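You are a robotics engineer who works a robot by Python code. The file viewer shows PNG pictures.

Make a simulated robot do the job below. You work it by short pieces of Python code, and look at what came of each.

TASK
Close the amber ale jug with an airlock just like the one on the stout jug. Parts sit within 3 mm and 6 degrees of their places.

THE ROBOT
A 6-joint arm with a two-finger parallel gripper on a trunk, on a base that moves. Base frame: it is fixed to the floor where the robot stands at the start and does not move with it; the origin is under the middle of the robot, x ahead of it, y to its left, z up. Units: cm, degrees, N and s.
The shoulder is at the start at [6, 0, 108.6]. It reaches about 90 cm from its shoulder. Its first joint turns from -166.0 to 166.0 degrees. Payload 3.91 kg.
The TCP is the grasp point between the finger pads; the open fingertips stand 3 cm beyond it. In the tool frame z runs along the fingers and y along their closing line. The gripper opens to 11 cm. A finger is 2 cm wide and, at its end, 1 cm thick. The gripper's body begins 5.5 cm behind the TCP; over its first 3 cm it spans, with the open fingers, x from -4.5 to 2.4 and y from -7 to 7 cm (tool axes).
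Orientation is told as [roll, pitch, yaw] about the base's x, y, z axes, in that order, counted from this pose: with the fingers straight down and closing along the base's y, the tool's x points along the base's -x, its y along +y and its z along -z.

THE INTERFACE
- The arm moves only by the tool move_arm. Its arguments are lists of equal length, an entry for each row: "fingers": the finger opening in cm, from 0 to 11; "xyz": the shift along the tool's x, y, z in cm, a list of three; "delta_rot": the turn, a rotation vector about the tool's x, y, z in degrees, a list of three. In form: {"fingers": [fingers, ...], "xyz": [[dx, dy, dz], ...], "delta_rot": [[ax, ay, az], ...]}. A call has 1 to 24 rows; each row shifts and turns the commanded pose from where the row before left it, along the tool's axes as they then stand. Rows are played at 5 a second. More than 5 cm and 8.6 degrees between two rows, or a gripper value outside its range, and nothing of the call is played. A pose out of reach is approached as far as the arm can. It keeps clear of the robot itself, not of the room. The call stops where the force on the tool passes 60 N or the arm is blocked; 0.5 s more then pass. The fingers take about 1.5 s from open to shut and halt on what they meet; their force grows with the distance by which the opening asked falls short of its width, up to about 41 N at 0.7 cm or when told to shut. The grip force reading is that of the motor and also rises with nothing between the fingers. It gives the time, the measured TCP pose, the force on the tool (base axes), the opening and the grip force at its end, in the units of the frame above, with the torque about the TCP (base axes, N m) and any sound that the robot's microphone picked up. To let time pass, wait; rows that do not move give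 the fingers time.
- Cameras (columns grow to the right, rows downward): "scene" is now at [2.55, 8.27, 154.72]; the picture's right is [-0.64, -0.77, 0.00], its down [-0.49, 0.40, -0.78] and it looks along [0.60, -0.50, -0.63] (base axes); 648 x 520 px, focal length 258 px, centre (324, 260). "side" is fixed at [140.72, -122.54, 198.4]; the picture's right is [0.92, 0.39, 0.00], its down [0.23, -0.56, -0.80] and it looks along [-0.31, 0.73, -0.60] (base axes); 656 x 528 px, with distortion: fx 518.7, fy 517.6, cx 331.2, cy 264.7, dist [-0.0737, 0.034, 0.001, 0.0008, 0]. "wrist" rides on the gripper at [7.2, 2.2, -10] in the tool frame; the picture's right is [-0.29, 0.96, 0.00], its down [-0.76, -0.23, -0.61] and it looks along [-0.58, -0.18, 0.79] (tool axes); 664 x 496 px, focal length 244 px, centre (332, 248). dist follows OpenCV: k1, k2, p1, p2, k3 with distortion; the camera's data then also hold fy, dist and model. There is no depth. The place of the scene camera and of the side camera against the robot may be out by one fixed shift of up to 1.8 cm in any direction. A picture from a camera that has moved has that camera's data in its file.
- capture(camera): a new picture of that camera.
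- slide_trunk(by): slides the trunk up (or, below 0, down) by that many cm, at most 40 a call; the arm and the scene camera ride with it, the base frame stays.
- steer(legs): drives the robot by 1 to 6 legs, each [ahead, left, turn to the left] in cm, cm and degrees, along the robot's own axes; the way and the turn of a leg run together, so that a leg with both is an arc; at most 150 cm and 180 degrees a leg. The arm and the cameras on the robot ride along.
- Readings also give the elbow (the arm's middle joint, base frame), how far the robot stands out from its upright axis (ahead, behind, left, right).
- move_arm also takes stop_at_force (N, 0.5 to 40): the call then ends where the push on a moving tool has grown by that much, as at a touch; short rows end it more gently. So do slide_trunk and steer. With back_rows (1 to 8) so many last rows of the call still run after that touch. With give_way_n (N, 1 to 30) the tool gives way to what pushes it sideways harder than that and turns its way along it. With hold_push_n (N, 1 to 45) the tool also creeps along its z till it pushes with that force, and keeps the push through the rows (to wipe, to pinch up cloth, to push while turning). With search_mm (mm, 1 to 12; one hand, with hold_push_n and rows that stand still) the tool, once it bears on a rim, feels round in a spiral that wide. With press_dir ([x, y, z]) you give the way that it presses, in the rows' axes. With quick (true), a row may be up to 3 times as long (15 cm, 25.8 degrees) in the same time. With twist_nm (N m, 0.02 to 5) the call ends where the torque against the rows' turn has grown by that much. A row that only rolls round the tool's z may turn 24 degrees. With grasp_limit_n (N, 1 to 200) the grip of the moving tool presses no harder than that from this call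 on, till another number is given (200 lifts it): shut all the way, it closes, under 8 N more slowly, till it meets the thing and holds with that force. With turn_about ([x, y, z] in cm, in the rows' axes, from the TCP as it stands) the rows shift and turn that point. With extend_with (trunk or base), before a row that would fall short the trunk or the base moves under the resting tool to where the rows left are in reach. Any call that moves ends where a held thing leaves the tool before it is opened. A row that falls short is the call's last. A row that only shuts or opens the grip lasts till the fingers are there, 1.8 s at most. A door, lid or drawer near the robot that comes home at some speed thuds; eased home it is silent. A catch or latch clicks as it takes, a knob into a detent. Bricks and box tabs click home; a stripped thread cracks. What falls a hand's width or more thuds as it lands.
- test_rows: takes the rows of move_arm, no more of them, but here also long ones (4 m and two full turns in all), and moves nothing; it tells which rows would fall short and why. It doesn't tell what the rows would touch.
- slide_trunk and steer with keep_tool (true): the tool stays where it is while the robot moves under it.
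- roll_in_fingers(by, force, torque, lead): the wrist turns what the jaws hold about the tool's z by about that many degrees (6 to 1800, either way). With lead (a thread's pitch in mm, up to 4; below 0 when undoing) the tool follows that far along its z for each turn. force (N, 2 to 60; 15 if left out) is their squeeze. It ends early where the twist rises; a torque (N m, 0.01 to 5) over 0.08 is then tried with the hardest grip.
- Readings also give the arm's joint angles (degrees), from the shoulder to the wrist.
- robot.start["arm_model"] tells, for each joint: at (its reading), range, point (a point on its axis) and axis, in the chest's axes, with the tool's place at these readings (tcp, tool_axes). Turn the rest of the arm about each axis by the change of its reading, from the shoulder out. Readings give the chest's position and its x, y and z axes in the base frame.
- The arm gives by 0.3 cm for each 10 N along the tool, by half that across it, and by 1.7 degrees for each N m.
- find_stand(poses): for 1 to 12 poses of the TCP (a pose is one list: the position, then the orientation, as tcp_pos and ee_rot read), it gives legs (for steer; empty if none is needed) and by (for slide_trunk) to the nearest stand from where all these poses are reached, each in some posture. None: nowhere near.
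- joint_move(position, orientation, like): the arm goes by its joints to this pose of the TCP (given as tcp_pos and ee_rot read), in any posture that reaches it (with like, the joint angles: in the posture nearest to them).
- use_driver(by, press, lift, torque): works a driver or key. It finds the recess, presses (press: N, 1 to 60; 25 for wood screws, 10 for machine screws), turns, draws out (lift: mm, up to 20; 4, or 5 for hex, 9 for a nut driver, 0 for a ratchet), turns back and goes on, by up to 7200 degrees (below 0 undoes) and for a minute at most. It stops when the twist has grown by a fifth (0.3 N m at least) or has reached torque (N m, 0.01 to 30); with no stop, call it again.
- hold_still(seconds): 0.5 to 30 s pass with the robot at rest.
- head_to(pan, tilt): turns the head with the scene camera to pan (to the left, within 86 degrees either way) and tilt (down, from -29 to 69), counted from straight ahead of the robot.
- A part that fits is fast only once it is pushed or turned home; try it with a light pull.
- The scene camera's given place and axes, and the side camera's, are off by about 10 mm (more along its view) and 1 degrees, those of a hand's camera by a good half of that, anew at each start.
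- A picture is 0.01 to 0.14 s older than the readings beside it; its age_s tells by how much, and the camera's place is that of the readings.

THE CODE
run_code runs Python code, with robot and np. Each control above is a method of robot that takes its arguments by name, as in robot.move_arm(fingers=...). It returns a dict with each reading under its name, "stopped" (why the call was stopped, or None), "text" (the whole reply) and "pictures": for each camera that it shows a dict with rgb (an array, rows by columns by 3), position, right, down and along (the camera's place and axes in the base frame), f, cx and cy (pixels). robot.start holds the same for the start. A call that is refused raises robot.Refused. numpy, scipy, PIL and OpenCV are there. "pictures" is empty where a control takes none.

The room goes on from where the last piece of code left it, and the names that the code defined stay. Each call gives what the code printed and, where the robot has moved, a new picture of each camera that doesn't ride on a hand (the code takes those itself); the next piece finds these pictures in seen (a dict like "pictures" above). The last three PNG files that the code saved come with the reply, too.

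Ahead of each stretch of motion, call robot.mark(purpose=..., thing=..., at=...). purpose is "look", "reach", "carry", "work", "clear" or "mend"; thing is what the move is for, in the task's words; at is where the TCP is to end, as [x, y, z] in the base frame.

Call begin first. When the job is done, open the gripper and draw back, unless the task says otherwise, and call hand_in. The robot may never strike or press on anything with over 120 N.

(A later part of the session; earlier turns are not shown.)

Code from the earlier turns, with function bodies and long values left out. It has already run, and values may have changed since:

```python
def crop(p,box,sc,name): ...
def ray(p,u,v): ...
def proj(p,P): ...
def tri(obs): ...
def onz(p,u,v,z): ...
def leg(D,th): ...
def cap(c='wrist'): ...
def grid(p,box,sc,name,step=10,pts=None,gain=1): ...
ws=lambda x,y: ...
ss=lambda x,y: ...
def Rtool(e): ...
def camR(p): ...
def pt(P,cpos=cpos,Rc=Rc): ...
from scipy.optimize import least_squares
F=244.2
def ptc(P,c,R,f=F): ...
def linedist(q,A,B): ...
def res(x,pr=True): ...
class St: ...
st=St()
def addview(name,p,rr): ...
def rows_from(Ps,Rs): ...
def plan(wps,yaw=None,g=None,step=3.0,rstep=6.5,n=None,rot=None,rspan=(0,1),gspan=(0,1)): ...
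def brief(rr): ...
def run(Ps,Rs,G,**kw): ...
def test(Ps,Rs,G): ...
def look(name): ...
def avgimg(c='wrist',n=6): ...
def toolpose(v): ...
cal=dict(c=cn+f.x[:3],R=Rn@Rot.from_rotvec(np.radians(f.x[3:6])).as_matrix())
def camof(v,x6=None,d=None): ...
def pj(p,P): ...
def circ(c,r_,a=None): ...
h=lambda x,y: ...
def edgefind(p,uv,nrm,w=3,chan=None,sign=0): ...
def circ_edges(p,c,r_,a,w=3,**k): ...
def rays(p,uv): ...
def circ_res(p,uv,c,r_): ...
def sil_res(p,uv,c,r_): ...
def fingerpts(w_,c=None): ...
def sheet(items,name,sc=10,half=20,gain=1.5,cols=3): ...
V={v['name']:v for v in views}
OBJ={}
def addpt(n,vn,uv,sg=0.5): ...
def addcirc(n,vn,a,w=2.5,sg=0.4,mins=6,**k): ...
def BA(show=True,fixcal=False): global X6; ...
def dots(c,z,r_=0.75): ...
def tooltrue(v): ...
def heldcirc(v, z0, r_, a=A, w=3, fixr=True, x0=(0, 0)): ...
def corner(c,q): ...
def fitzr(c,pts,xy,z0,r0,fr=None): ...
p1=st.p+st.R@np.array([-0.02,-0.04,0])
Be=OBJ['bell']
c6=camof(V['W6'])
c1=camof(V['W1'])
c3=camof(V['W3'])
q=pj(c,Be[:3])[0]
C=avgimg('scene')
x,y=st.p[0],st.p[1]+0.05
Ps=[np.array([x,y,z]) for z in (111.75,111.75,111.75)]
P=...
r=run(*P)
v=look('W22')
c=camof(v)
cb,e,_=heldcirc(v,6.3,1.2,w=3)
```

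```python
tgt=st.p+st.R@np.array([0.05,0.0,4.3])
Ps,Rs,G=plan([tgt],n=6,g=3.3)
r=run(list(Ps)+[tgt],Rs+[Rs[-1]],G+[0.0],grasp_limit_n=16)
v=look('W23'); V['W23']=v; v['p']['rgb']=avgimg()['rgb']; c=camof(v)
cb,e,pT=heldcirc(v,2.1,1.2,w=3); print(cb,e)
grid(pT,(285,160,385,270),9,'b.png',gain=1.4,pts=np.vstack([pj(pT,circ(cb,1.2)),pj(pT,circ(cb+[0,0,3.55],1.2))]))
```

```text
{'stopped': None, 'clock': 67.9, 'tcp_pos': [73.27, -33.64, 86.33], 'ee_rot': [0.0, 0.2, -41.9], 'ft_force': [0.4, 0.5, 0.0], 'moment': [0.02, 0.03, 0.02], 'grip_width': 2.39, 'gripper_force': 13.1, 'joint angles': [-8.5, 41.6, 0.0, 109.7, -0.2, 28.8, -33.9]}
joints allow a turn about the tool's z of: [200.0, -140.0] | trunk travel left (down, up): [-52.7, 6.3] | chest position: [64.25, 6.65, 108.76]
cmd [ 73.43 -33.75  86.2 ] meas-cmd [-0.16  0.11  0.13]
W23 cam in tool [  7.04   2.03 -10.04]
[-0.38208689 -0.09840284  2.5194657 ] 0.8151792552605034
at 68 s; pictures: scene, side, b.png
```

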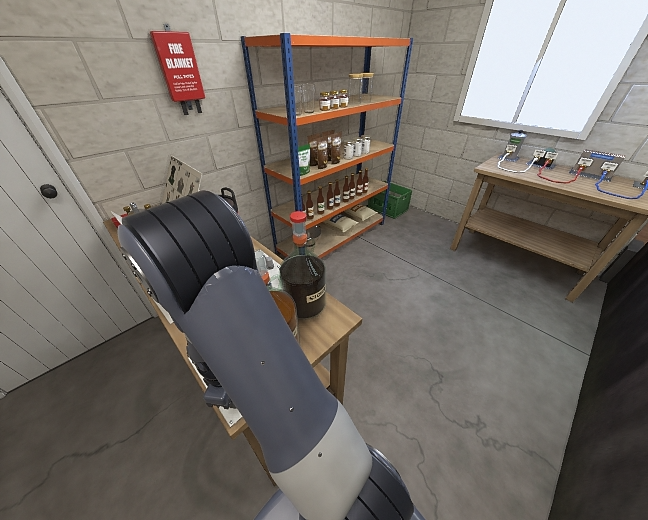

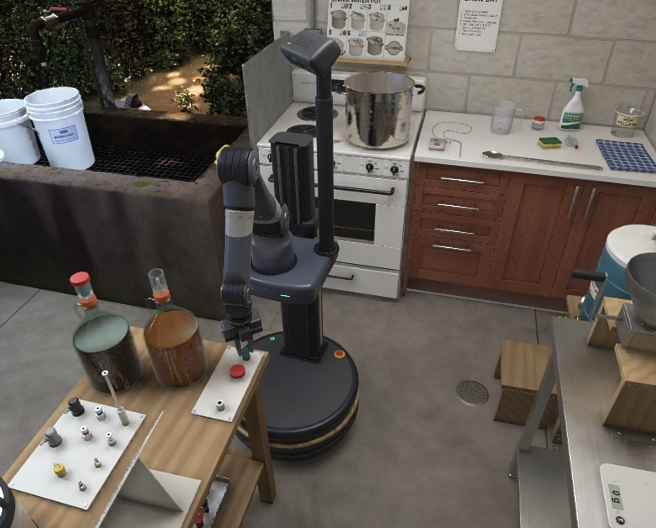

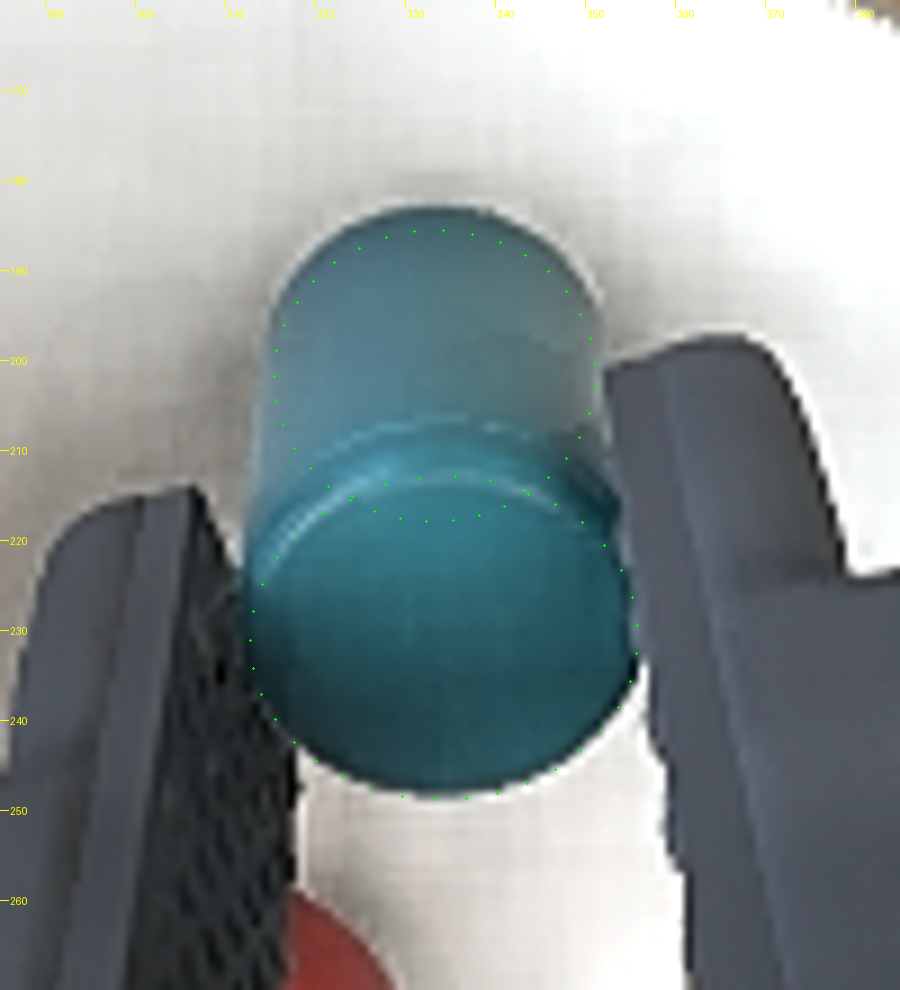

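```python
def heldxy(v,z,r_,a,x0=(0,0),w=2.5,**k):
    p=dict(position=cal['c'],right=cal['R'][:,0],down=cal['R'][:,1],along=cal['R'][:,2],f=F,cx=332.,cy=248.,rgb=v['p']['rgb']); c=np.array(x0,float)
    for i in range(3):
        uv,sg=circ_edges(p,[c[0],c[1],z],r_,a,w,**k); uv=uv[sg>1.5]
        g=least_squares(lambda x:circ_res(p,uv,[x[0],x[1],z],r_),c,loss='soft_l1',f_scale=.4); c=g.x
    return c.round(3),round(float(np.sqrt((g.fun**2).mean())),2)
print('bell bottom in tool',heldxy(V['W23'],5.66,1.23,np.arange(-55,80,6)))
robot.mark(purpose='carry',thing='teal bell into the airlock body',at=[57.35,-44.68,119.7])
x,y=st.p[:2]
P=plan([[x,y,91],[73.0,-34.1,100],[70,-36.1,114],[64,-40.2,123.2],[59,-43.6,124.8],[57.5,-44.7,123.6]])
print(P[0][:5].round(2),P[0][-7:].round(1)); test(*P)
r=run(*P)
v=look('W24'); V['W24']=v; v['p']['rgb']=avgimg()['rgb']; c=camof(v)
print('bell bottom in tool',heldxy(v,5.66,1.23,np.arange(-55,80,6)))
crop(v['p'],(0,0,664,496),2,'a.png'); grid(c,(285,135,385,260),8,'b.png',gain=1.2,pts=np.vstack([pj(c,circ([57.35,-44.68,116.45],r_)) for r_ in(1.65,1.93)]))
```

```text
bell bottom in tool (array([-0.064, -0.009]), 0.08)
[[ 73.43 -33.75  87.07]
 [ 73.43 -33.75  88.31]
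 [ 73.43 -33.75  89.9 ]
 [ 73.43 -33.75  91.8 ]
 [ 73.37 -33.8   93.97]] [[ 65.1 -39.5 122.4]
 [ 63.5 -40.5 123.5]
 [ 61.8 -41.7 124.2]
 [ 60.2 -42.8 124.7]
 [ 58.9 -43.7 124.8]
 [ 58.1 -44.3 124.2]
 [ 57.5 -44.7 123.6]]
every row is in reach
{'stopped': None, 'clock': 72.7, 'tcp_pos': [57.43, -44.78, 123.63], 'ee_rot': [0.0, 0.2, -41.9], 'ft_force': [0.6, 0.3, -0.3], 'moment': [0.0, -0.02, 0.0], 'grip_width': 2.39, 'gripper_force': 13.1, 'joint angles': [14.7, 24.3, 0.0, 58.5, -0.1, 97.2, -57.4]}
joints allow a turn about the tool's z of: [230.0, -110.0] | trunk travel left (down, up): [-52.7, 6.3] | chest position: [64.2, 6.64, 108.76]
cmd [ 57.5 -44.7 123.6] meas-cmd [-0.07 -0.08  0.03]
W24 cam in tool [  7.16   2.29 -10.08]
bell bottom in tool (array([-0.063, -0.008]), 0.18)
at 73 s; pictures: scene, side, a.png, b.png
```

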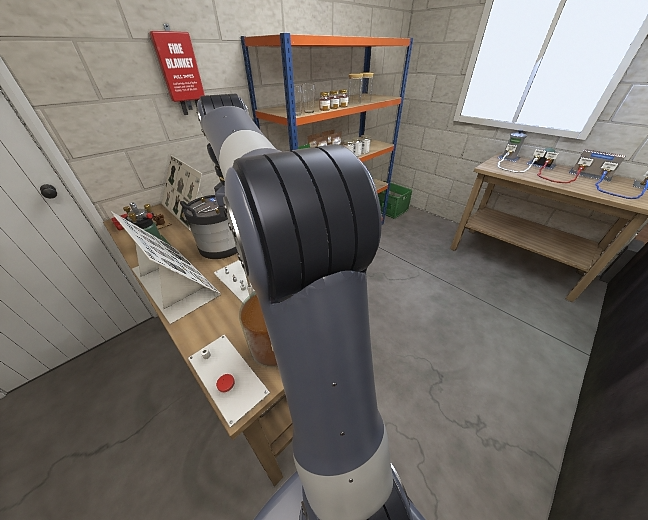

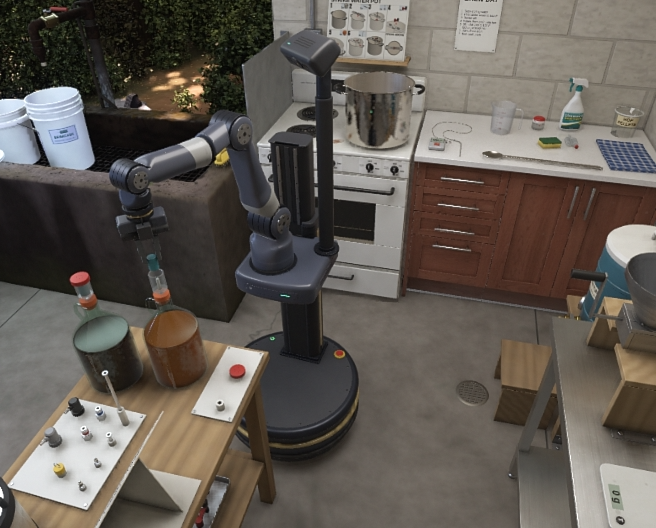

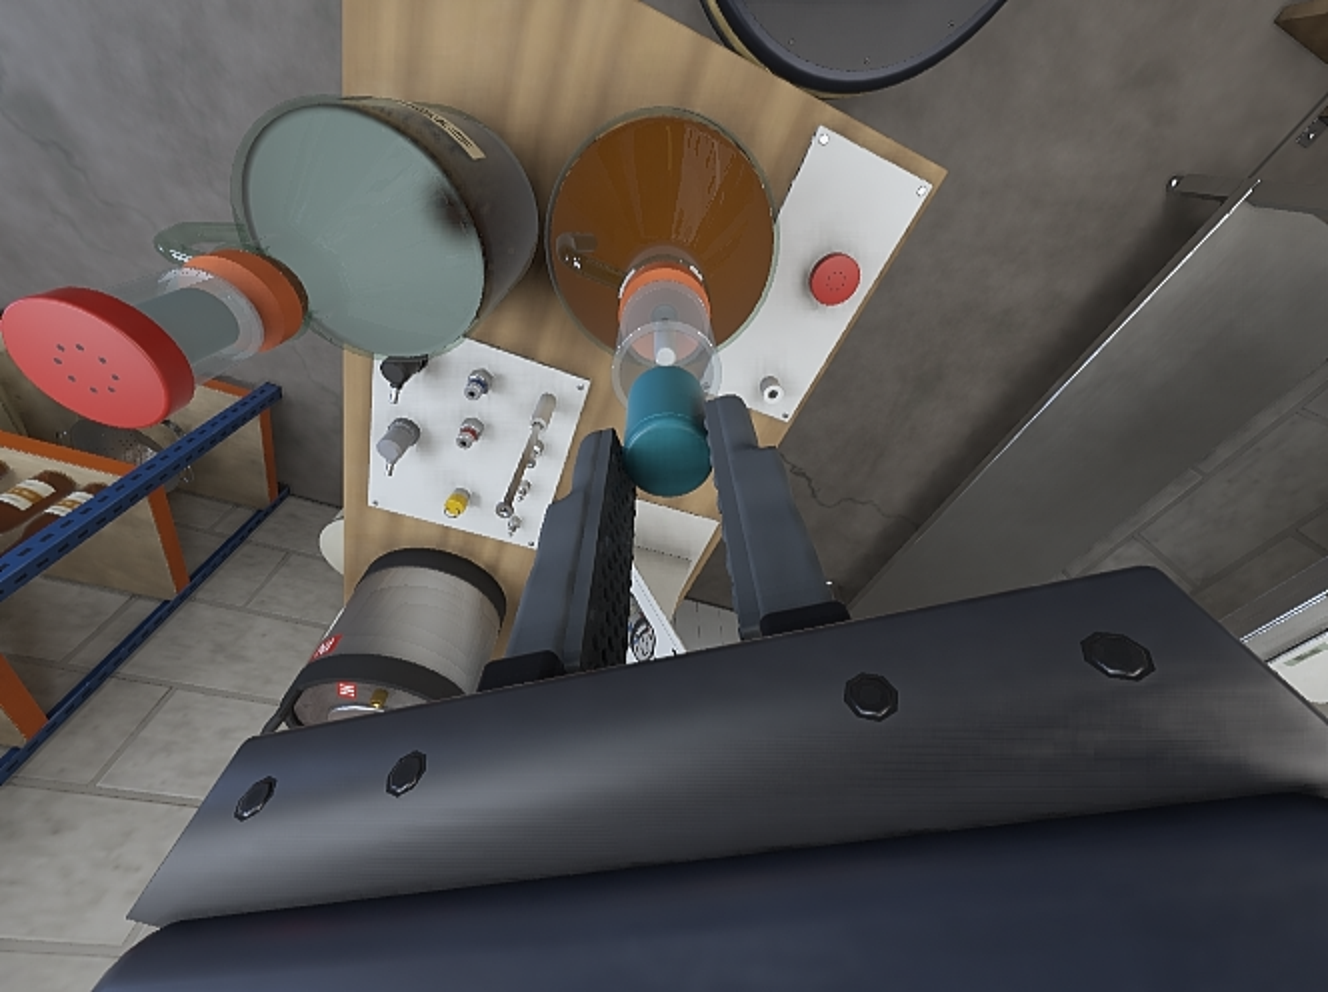

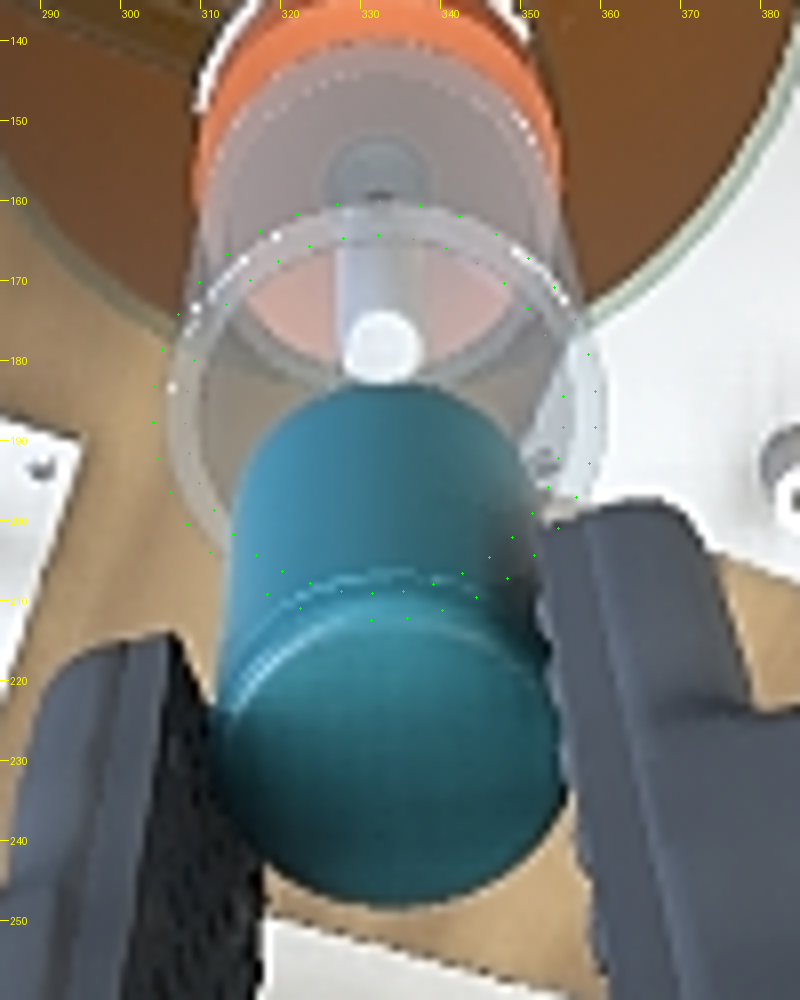

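```python
v=V['W24']
rim,e=heldxy(v,7.2,1.65,np.arange(-95,115,6),x0=(0,.05),w=1.5); print(rim,e, heldcirc(v,7.2,1.65,a=np.arange(-95,115,6),w=1.5,x0=rim)[:2])
tp,Rp=toolpose(v); print('rim world',tp+Rp@[*rim,7.2])
d=rim-np.array([-0.063,-0.008]); assert np.abs(d).max()<0.3
tgt=st.p+st.R@np.array([d[0],d[1],0]); x,y=tgt[:2]
Ps=[np.array([x,y,z]) for z in (123.3,122.85,122.35,121.85,121.35,120.85,120.4,120.0,119.75,119.62)]
r=run(Ps,[st.R]*len(Ps),[0.]*len(Ps),stop_at_force=3)
v=look('W25'); V['W25']=v; v['p']['rgb']=avgimg()['rgb']; c=camof(v)
grid(c,(280,140,390,270),8,'b.png',gain=1.2)
S2=avgimg('side'); grid(S2,(120,235,200,315),10,'c.png',gain=1.5)
```

```text
[0.109 0.067] 0.45 (array([0.09827211, 0.06319031, 7.23445247]), 0.4540341569745207)
rim world [ 57.4327968  -44.62987508 116.47161097]
{'stopped': None, 'clock': 75.1, 'tcp_pos': [57.29, -44.5, 119.77], 'ee_rot': [0.0, 0.2, -41.9], 'ft_force': [1.1, -0.7, 0.7], 'moment': [-0.05, -0.05, -0.01], 'grip_width': 2.39, 'gripper_force': 13.6, 'joint angles': [14.8, 24.2, 0.0, 65.4, -0.1, 90.5, -57.4]}
joints allow a turn about the tool's z of: [230.0, -110.0] | trunk travel left (down, up): [-52.7, 6.3] | chest position: [64.21, 6.64, 108.76]
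cmd [ 57.42 -44.53 119.62] meas-cmd [-0.13  0.03  0.15]
W25 cam in tool [ 7.01  2.26 -9.97]
at 75 s; pictures: scene, side, b.png, c.png
```

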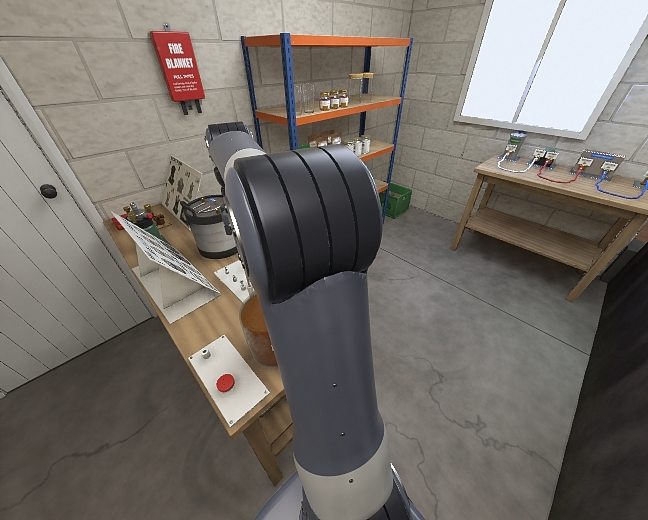

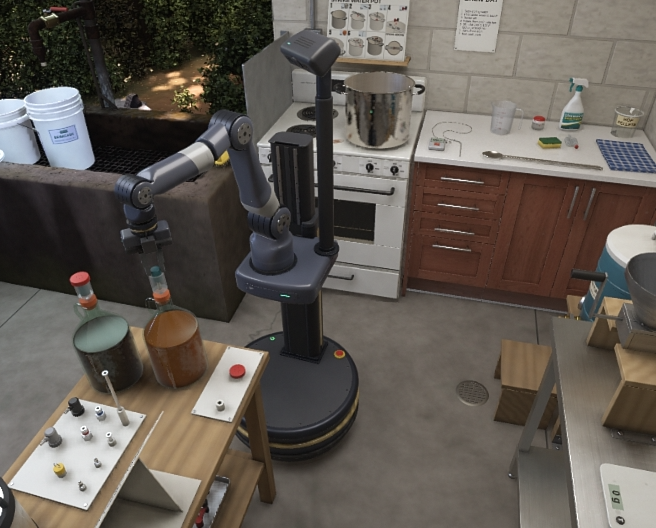

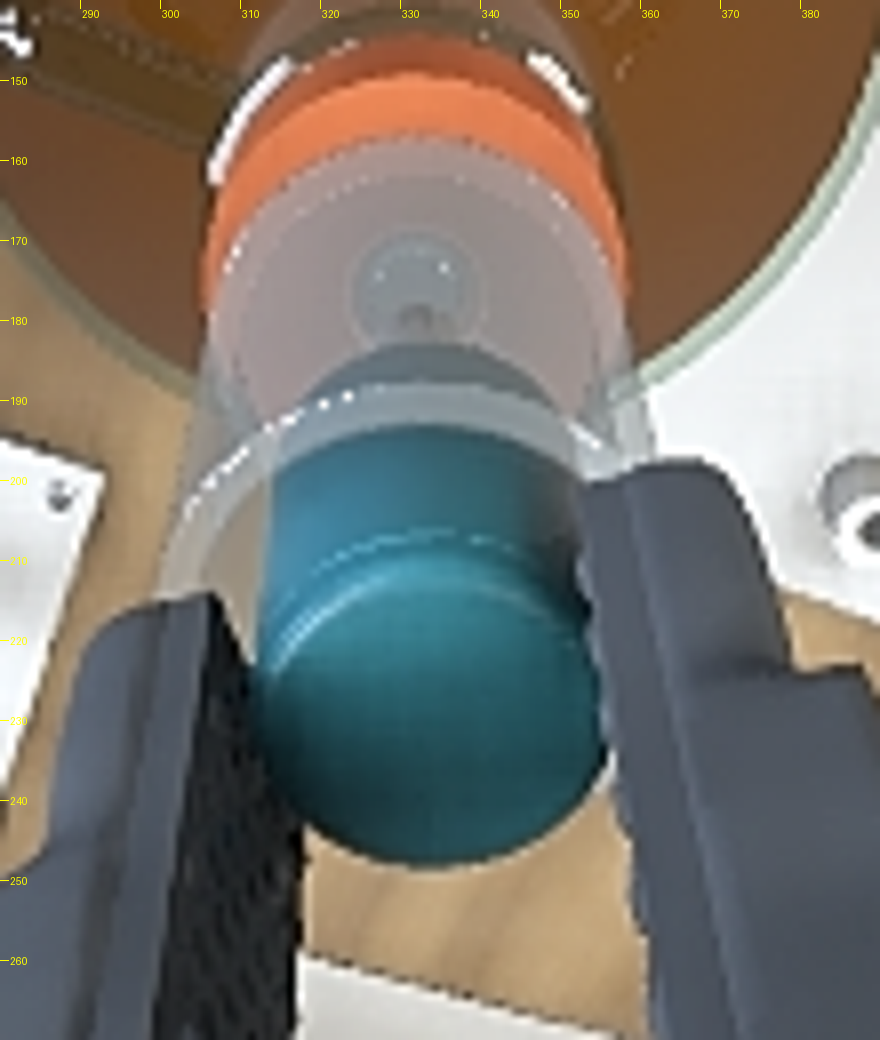

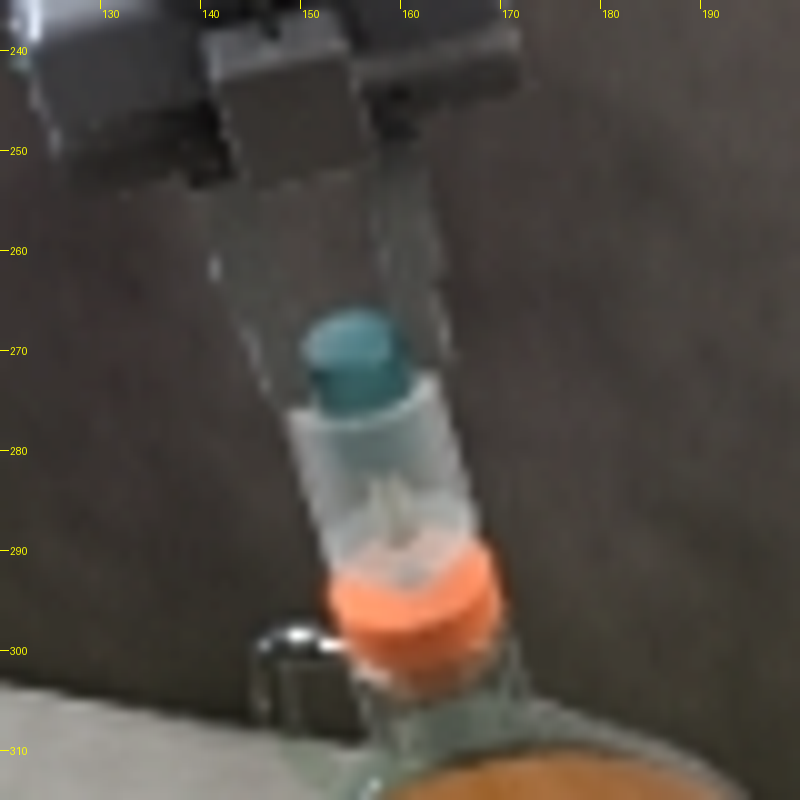

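```python
v=V['W25']; tp,Rp=toolpose(v); zr=tp[2]-116.46
rim,e=heldxy(v,zr,1.65,np.arange(-65,70,5),x0=(0,0),w=2); ro,e2=heldxy(v,zr,1.92,np.arange(-65,50,5),x0=(0,0),w=2); bt_,e3=heldxy(v,zr+5.25,1.92,np.arange(-55,85,5),x0=(0,0),w=2); print(zr,rim,e,ro,e2,bt_,e3)
d=rim-np.array([-0.063,-0.008]); print(d)
rows=[]
if np.linalg.norm(d)>0.08: p1=st.p+st.R@np.array([d[0],d[1],0])*0.9; Ps=[p1,p1,p1,p1]; G=[0,0,3.2,3.2]
else: Ps=[st.p.copy()]*2; G=[3.2,3.2]
r=run(Ps,[st.R]*len(Ps),G)
v=look('W26'); V['W26']=v; v['p']['rgb']=avgimg()['rgb']; c=camof(v)
grid(c,(280,140,390,270),8,'b.png',gain=1.2)
S2=avgimg('side'); grid(S2,(60,250,190,325),9,'c.png',gain=1.4)
```

```text
3.296690722546245 [-0.051 -0.064] 0.6 [-0.028 -0.058] 0.19 [-0.069 -0.064] 0.36
[ 0.012 -0.056]
{'stopped': None, 'clock': 75.9, 'tcp_pos': [57.39, -44.5, 119.8], 'ee_rot': [0.0, 0.2, -41.9], 'ft_force': [0.7, -0.7, 0.8], 'moment': [-0.02, -0.03, -0.01], 'grip_width': 3.2, 'gripper_force': 0.1, 'joint angles': [14.8, 24.1, 0.0, 65.6, -0.2, 90.4, -57.5]}
mean force: [-0.06, -0.1, -0.46] | joints allow a turn about the tool's z of: [230.0, -110.0] | trunk travel left (down, up): [-52.7, 6.3] | chest position: [64.21, 6.65, 108.76]
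cmd [ 57.42 -44.53 119.62] meas-cmd [-0.03  0.03  0.18]
W26 cam in tool [ 7.15  2.21 -9.92]
at 76 s; pictures: scene, side, b.png, c.png
```

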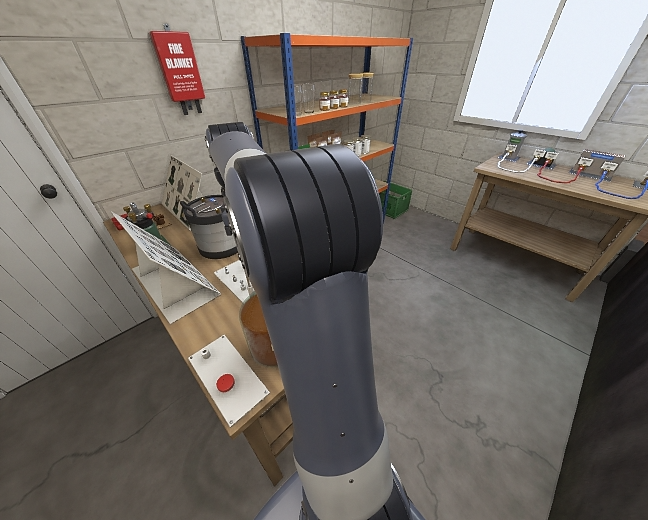

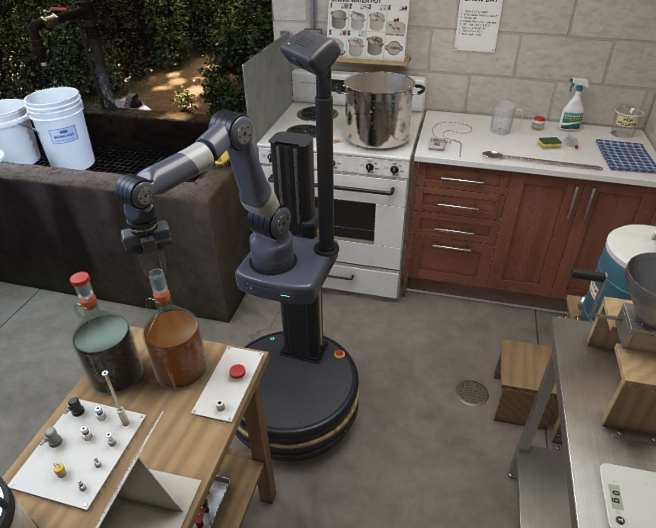

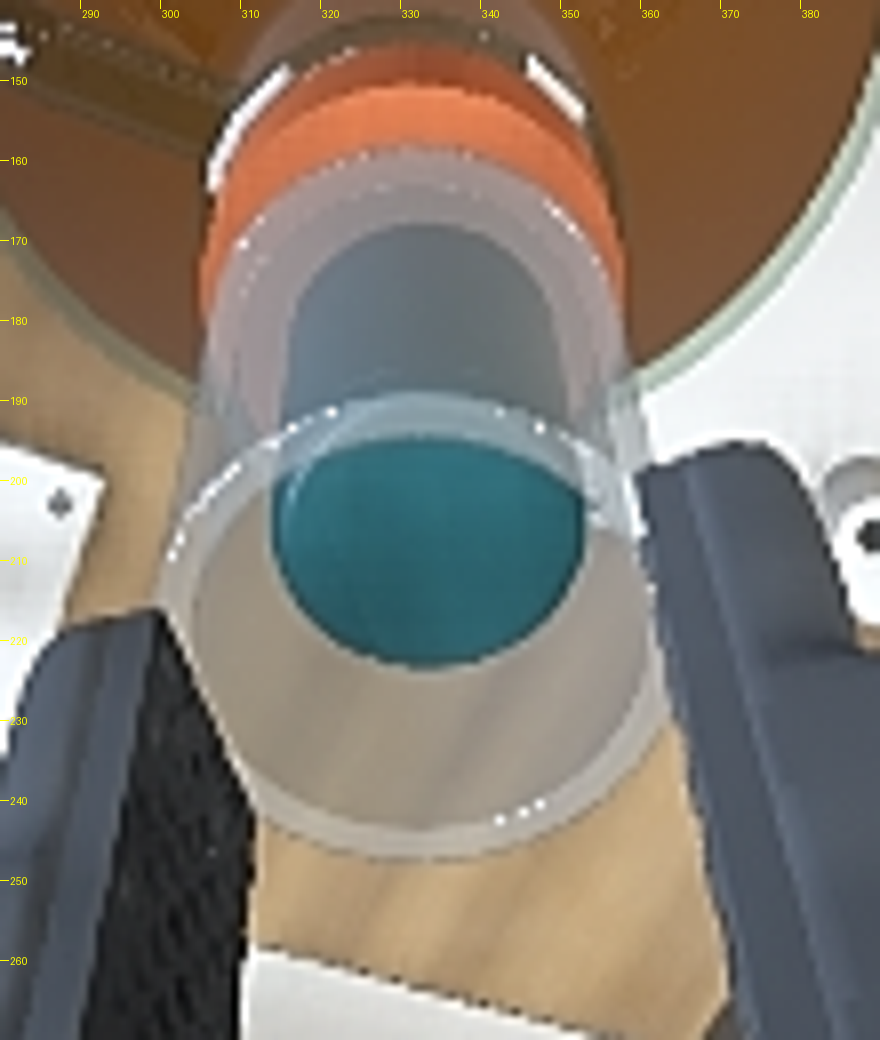

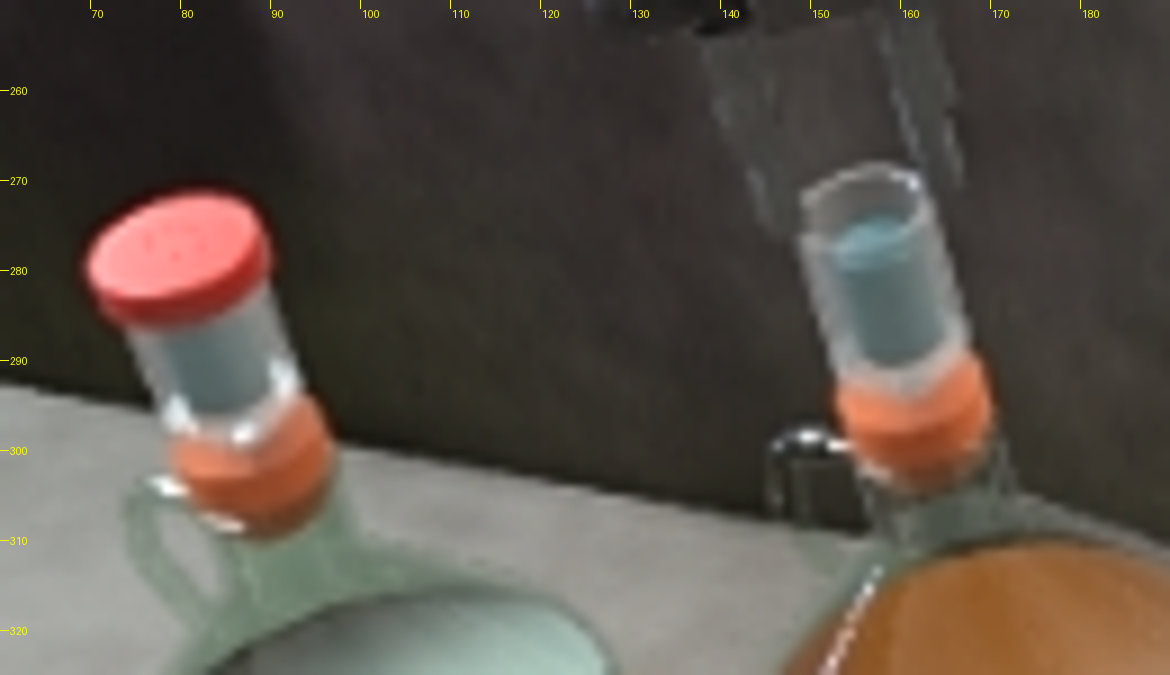

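```python
v=V['W26']; rim,e,pT=heldcirc(v,3.3,1.65,w=1.5); print('rim',rim,e)
print('chamber bottom',heldxy(v,rim[2]+5.25,1.92,np.arange(-55,85,5),x0=rim[:2],w=2))
bb,e=heldxy(v,rim[2]+4.95,1.23,np.arange(-65,95,6),x0=rim[:2],w=2.5); print('bell bottom',bb,e)
print('bell top',heldxy(v,rim[2]+1.42,1.2,np.arange(100,290,6),x0=rim[:2],w=2.5))
tp,Rp=toolpose(v); RIM=tp+Rp@rim; print('rim world',RIM)
assert np.linalg.norm(bb-rim[:2])<0.22
robot.mark(purpose='reach',thing='red cap',at=[74.37,-40.34,84.8])
x,y=st.p[:2]
P=plan([[x+.5,y+.1,121.2],[62,-43.4,121.6],[69.5,-41.5,115],[73.8,-40.5,102],[74.47,-40.39,89]],g=6.2,gspan=(.1,.7))
print(P[0][:8].round(1)); test(*P)
r=run(*P)
v=look('W27'); V['W27']=v; v['p']['rgb']=avgimg()['rgb']; c=camof(v); crop(v['p'],(0,0,664,496),2,'a.png')
n,q=dots(c,82.8); tp,Rp=toolpose(v); Xc=onz(c,*q,82.8); print(n,q,Xc,Rp.T@(Xc-tp))
grid(c,(285,140,385,250),9,'b.png',pts=np.vstack([pj(c,circ(Xc,2.25)),pj(c,circ(Xc-[0,0,1.2],2.25))]))
```

```text
rim [-0.11855874 -0.11704037  3.28647413] 0.7142213641364873
chamber bottom (array([-0.133, -0.128]), 0.7)
bell bottom [-0.041  0.008] 0.09
bell top (array([-0.015,  0.014]), 0.16)
rim world [ 57.4215431  -44.67408873 116.47419049]
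[[ 57.6 -44.5 120.6]
 [ 58.2 -44.4 121.3]
 [ 59.7 -44.  121.5]
 [ 61.8 -43.4 121.6]
 [ 63.7 -43.  121.2]
 [ 65.8 -42.4 119.8]
 [ 67.7 -41.9 117.6]
 [ 69.3 -41.5 115.3]]
every row is in reach
{'stopped': None, 'clock': 80.3, 'tcp_pos': [74.35, -40.28, 89.18], 'ee_rot': [0.0, 0.2, -42.0], 'ft_force': [0.4, 0.0, 1.1], 'moment': [0.0, 0.0, 0.01], 'grip_width': 6.2, 'gripper_force': 0.1, 'joint angles': [-7.6, 43.1, 0.0, 96.6, 0.0, 40.5, -34.9]}
joints allow a turn about the tool's z of: [200.0, -130.0] | trunk travel left (down, up): [-52.7, 6.3] | chest position: [64.25, 6.63, 108.76]
cmd [ 74.47 -40.39  89.  ] meas-cmd [-0.12  0.11  0.18]
W27 cam in tool [ 7.08  2.08 -9.95]
8 [333.64583428 195.20849717] [ 74.39 -40.33  82.8 ] [-0.01417829  0.04199611  6.35497988]
at 80 s; pictures: scene, side, a.png, b.png
```

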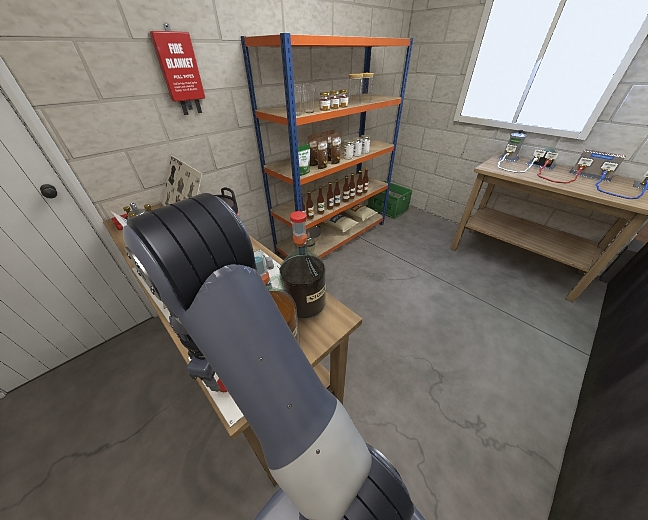

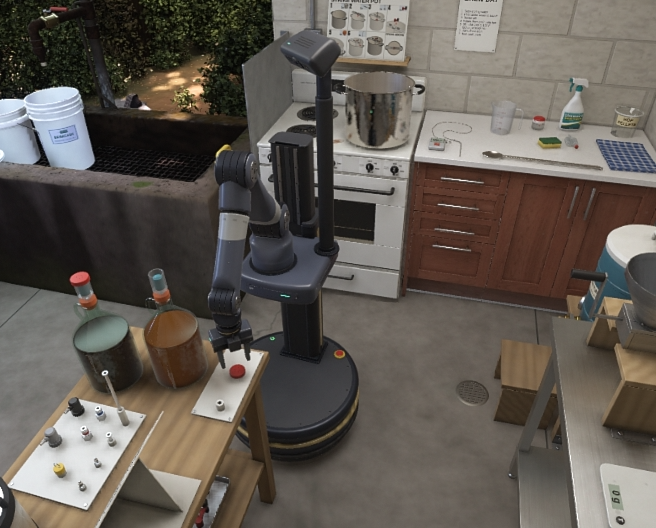

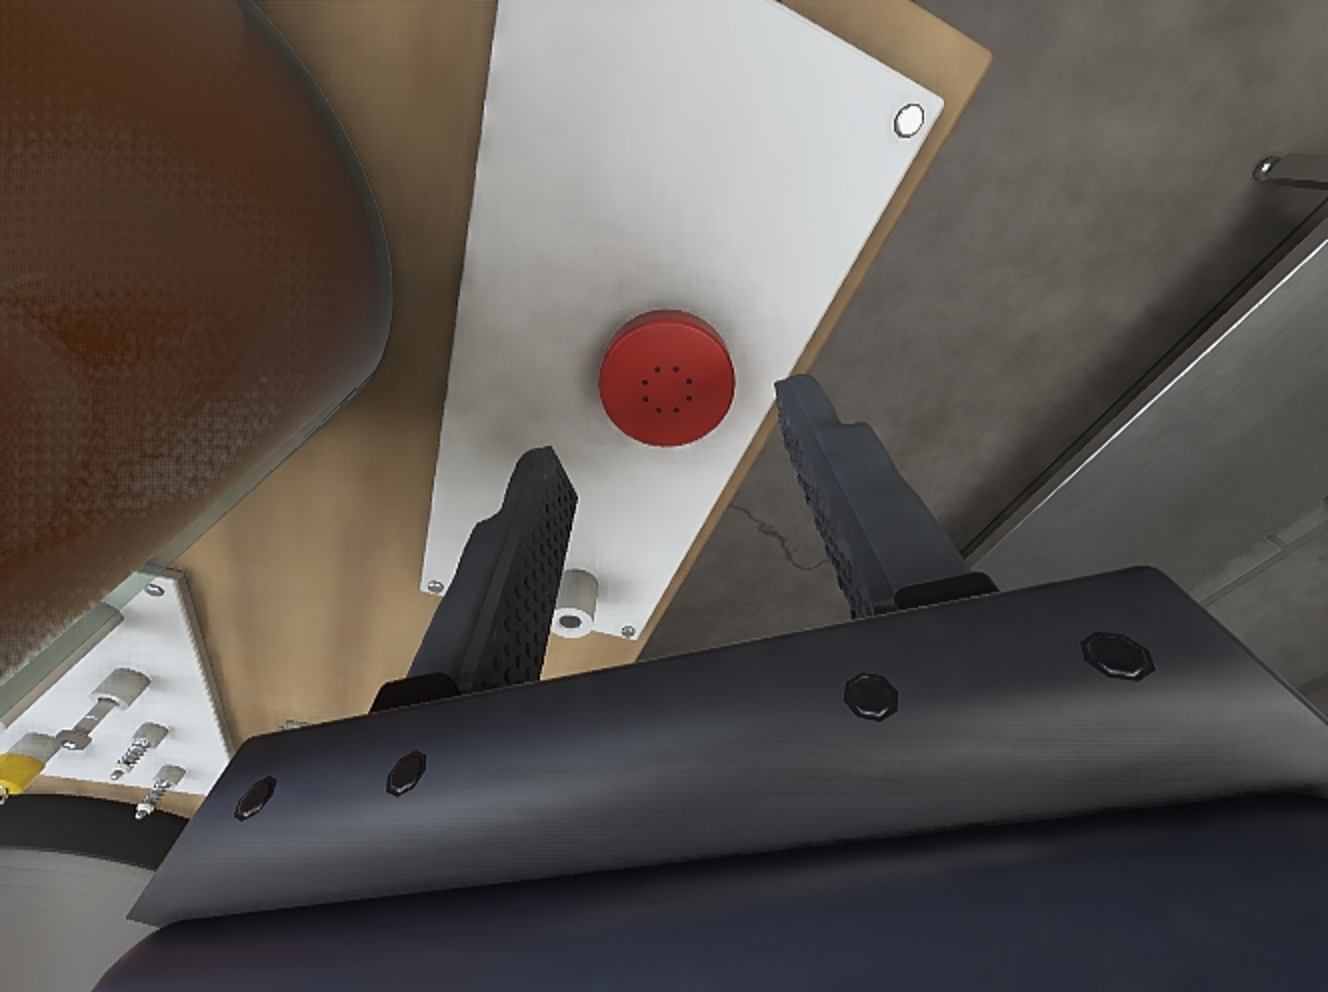

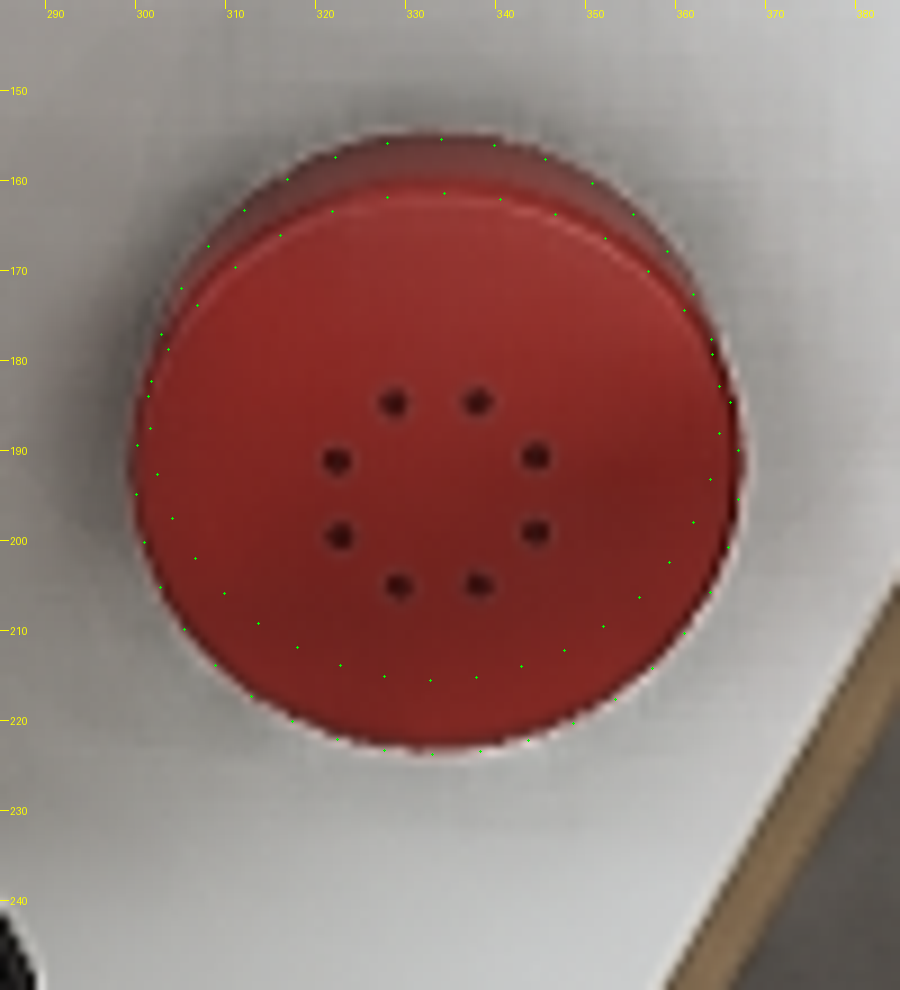

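```python
tgt=st.p+st.R@np.array([0.0,0.04,4.5])
Ps,Rs,G=plan([tgt],n=6,g=5.5)
r=run(list(Ps)+[tgt],Rs+[Rs[-1]],G+[0.0],grasp_limit_n=20)
assert 4.2<r['grip_width']<4.8
v=look('W28'); V['W28']=v; v['p']['rgb']=avgimg()['rgb']; c=camof(v)
n,q=dots(c,82.8); tp,Rp=toolpose(v); Xc=onz(c,*q,82.8); capT=Rp.T@(Xc-tp); print(n,q,Xc,capT)
robot.mark(purpose='carry',thing='red cap onto the airlock body',at=[57.4,-44.66,118.7])
x,y=st.p[:2]
P=plan([[x,y,89],[74,-40.45,99],[70.8,-41.3,113],[64.5,-42.9,121.2],[59,-44.25,122.5],[57.52,-44.68,121.4]])
print(P[0][:4].round(2),P[0][-8:].round(1)); test(*P)
r=run(*P)
v=look('W29'); V['W29']=v; v['p']['rgb']=avgimg()['rgb']; c=camof(v)
sheet([(V['W28']['p'],(333,205),None),(v['p'],(333,205),np.vstack([pj(c,circ(RIM,r_)) for r_ in(1.65,1.93)]))],'a.png',sc=5,half=65,cols=2,gain=1.2)
```

```text
{'stopped': None, 'clock': 82.8, 'tcp_pos': [74.37, -40.26, 84.76], 'ee_rot': [0.0, 0.2, -42.0], 'ft_force': [-0.1, -0.4, 2.0], 'moment': [-0.01, 0.04, -0.01], 'grip_width': 4.56, 'gripper_force': 18.1, 'joint angles': [-7.7, 49.2, 0.0, 96.5, 0.0, 34.4, -34.9]}
joints allow a turn about the tool's z of: [200.0, -130.0] | trunk travel left (down, up): [-52.7, 6.3] | chest position: [64.25, 6.63, 108.77]
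cmd [ 74.5  -40.36  84.5 ] meas-cmd [-0.13  0.1   0.26]
W28 cam in tool [ 7.18  2.19 -9.89]
8 [334.13909126 231.53297146] [ 74.35 -40.25  82.8 ] [0.02946427 0.00296189 1.9116736 ]
[[ 74.5  -40.36  85.34]
 [ 74.5  -40.36  86.55]
 [ 74.5  -40.36  88.1 ]
 [ 74.49 -40.36  89.94]] [[ 67.8 -42.1 118.3]
 [ 66.1 -42.5 120.2]
 [ 64.4 -42.9 121.3]
 [ 62.5 -43.4 121.9]
 [ 60.6 -43.8 122.3]
 [ 59.1 -44.2 122.5]
 [ 58.2 -44.5 122.1]
 [ 57.5 -44.7 121.4]]
every row is in reach
{'stopped': None, 'clock': 87.6, 'tcp_pos': [57.37, -44.57, 121.6], 'ee_rot': [0.1, 0.2, -42.0], 'ft_force': [-0.2, -0.8, -0.6], 'moment': [0.07, 0.0, 0.0], 'grip_width': 4.58, 'gripper_force': 18.3, 'joint angles': [14.8, 24.3, 0.0, 62.2, 0.0, 93.7, -57.3]}
joints allow a turn about the tool's z of: [230.0, -110.0] | trunk travel left (down, up): [-52.7, 6.3] | chest position: [64.2, 6.64, 108.76]
cmd [ 57.52 -44.68 121.4 ] meas-cmd [-0.15  0.11  0.2 ]
W29 cam in tool [ 7.04  2.04 -9.95]
at 88 s; pictures: scene, side, a.png
```

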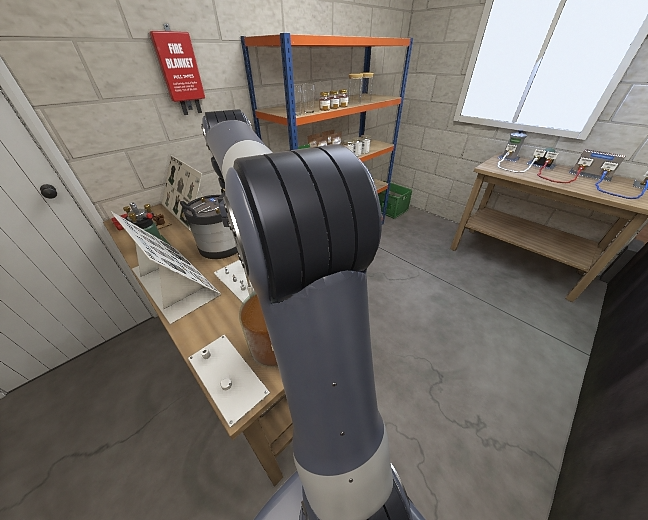

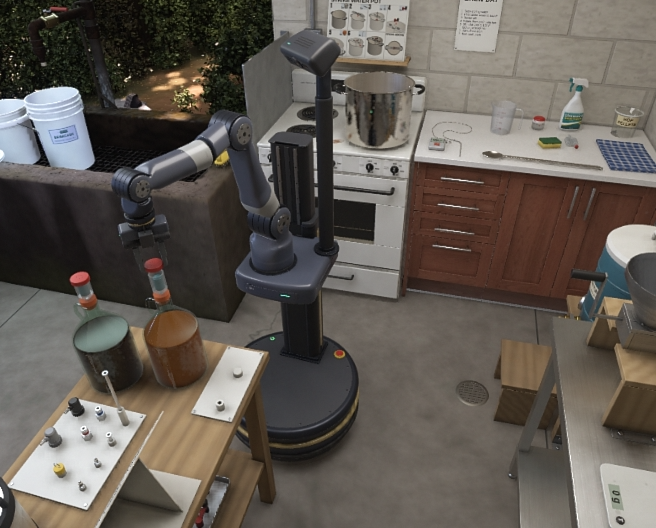

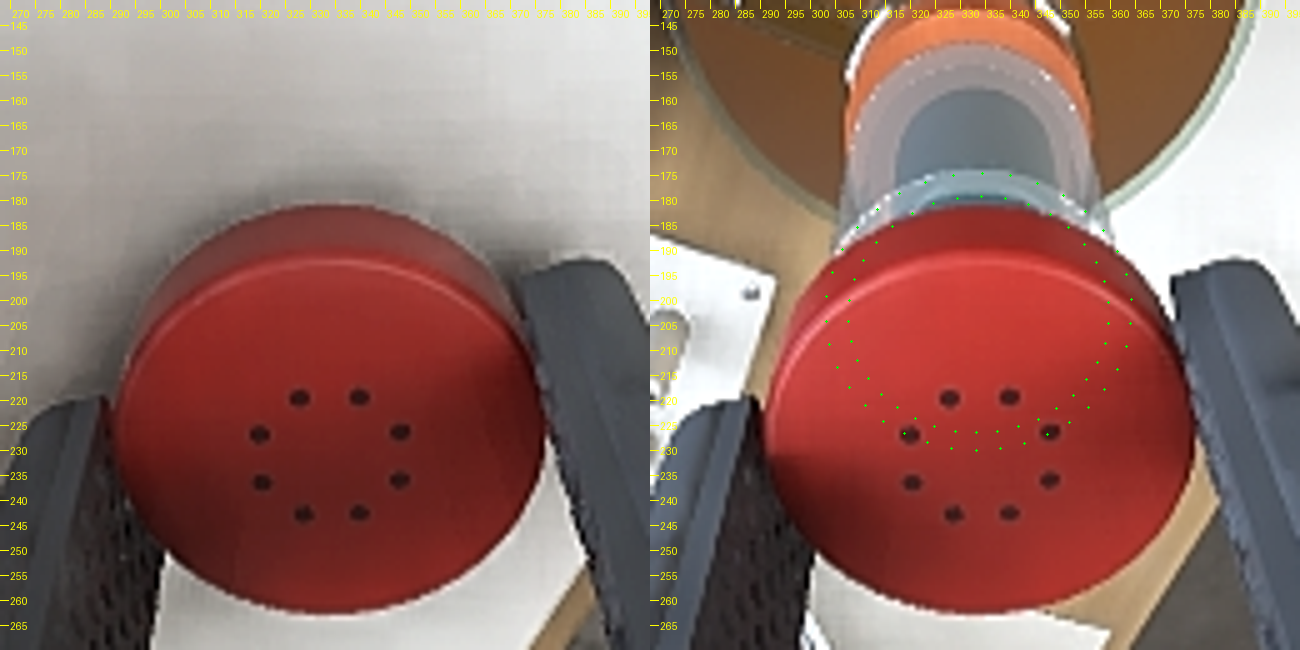

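```python
v=V['W29']; tp,Rp=toolpose(v); zr=tp[2]-116.47
a1,e1=heldxy(v,zr,1.92,np.arange(-20,50,4),x0=(0,0),w=2); a2,e2=heldxy(v,zr+5.25,1.92,np.arange(-60,90,5),x0=(0,0),w=2); a3,e3=heldxy(v,zr+6.6,2.09,np.arange(-55,85,5),x0=(0,0),w=1.5,chan=(1,0,-1),sign=-1)
print(zr,a1,e1,a2,e2,a3,e3,'pred',Rp.T@(RIM-tp))
print('cap bottom',heldxy(v,3.13,2.3,np.arange(-30,60,4),w=2))
d=(a1+a2+(Rp.T@(RIM-tp))[:2])/3-capT[:2]; print(d); assert np.abs(d).max()<0.25
tgt=st.p+st.R@np.array([d[0],d[1],0]); x,y=tgt[:2]
Ps=[np.array([x,y,z]) for z in (121.1,120.7,120.3,119.9,119.6,119.35,119.12,118.92,118.78,118.68)]
r=run(Ps,[st.R]*len(Ps),[0.]*len(Ps),stop_at_force=3)
v=look('W30'); V['W30']=v; v['p']['rgb']=avgimg()['rgb']; c=camof(v)
grid(c,(270,135,400,275),7,'b.png',gain=1.2)
S2=avgimg('side'); grid(S2,(60,250,190,325),9,'c.png',gain=1.4)
```

```text
5.105410718371843 [ 0.031 -0.01 ] 0.12 [ 0.002 -0.048] 0.62 [0.231 0.037] 0.57 pred [-0.04242344  0.01852827  5.1011714 ]
cap bottom (array([0.031, 0.004]), 0.94)
[-0.03260542 -0.01611913]
{'stopped': "stopped in row 8: the force on the tool changed by as much as was asked; the commanded pose now lies on the row's line, as far along as the tool got", 'clock': 89.7, 'tcp_pos': [57.46, -44.72, 119.56], 'ee_rot': [0.1, 0.2, -42.0], 'ft_force': [-0.1, -0.3, 0.3], 'moment': [-0.01, 0.02, -0.03], 'grip_width': 4.58, 'gripper_force': 18.1, 'joint angles': [14.7, 24.6, 0.0, 65.2, -0.1, 90.5, -57.2]}
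joints allow a turn about the tool's z of: [230.0, -110.0] | trunk travel left (down, up): [-52.6, 6.4] | chest position: [64.2, 6.65, 108.76] | stopped in row 8: the force on the tool changed by as much as was asked; the commanded pose now lies on the row's line, as far along as the tool got
cmd [ 57.53 -44.71 118.68] meas-cmd [-0.07 -0.01  0.88]
W30 cam in tool [ 7.05  2.2  -9.99]
at 90 s; pictures: scene, side, b.png, c.png
```

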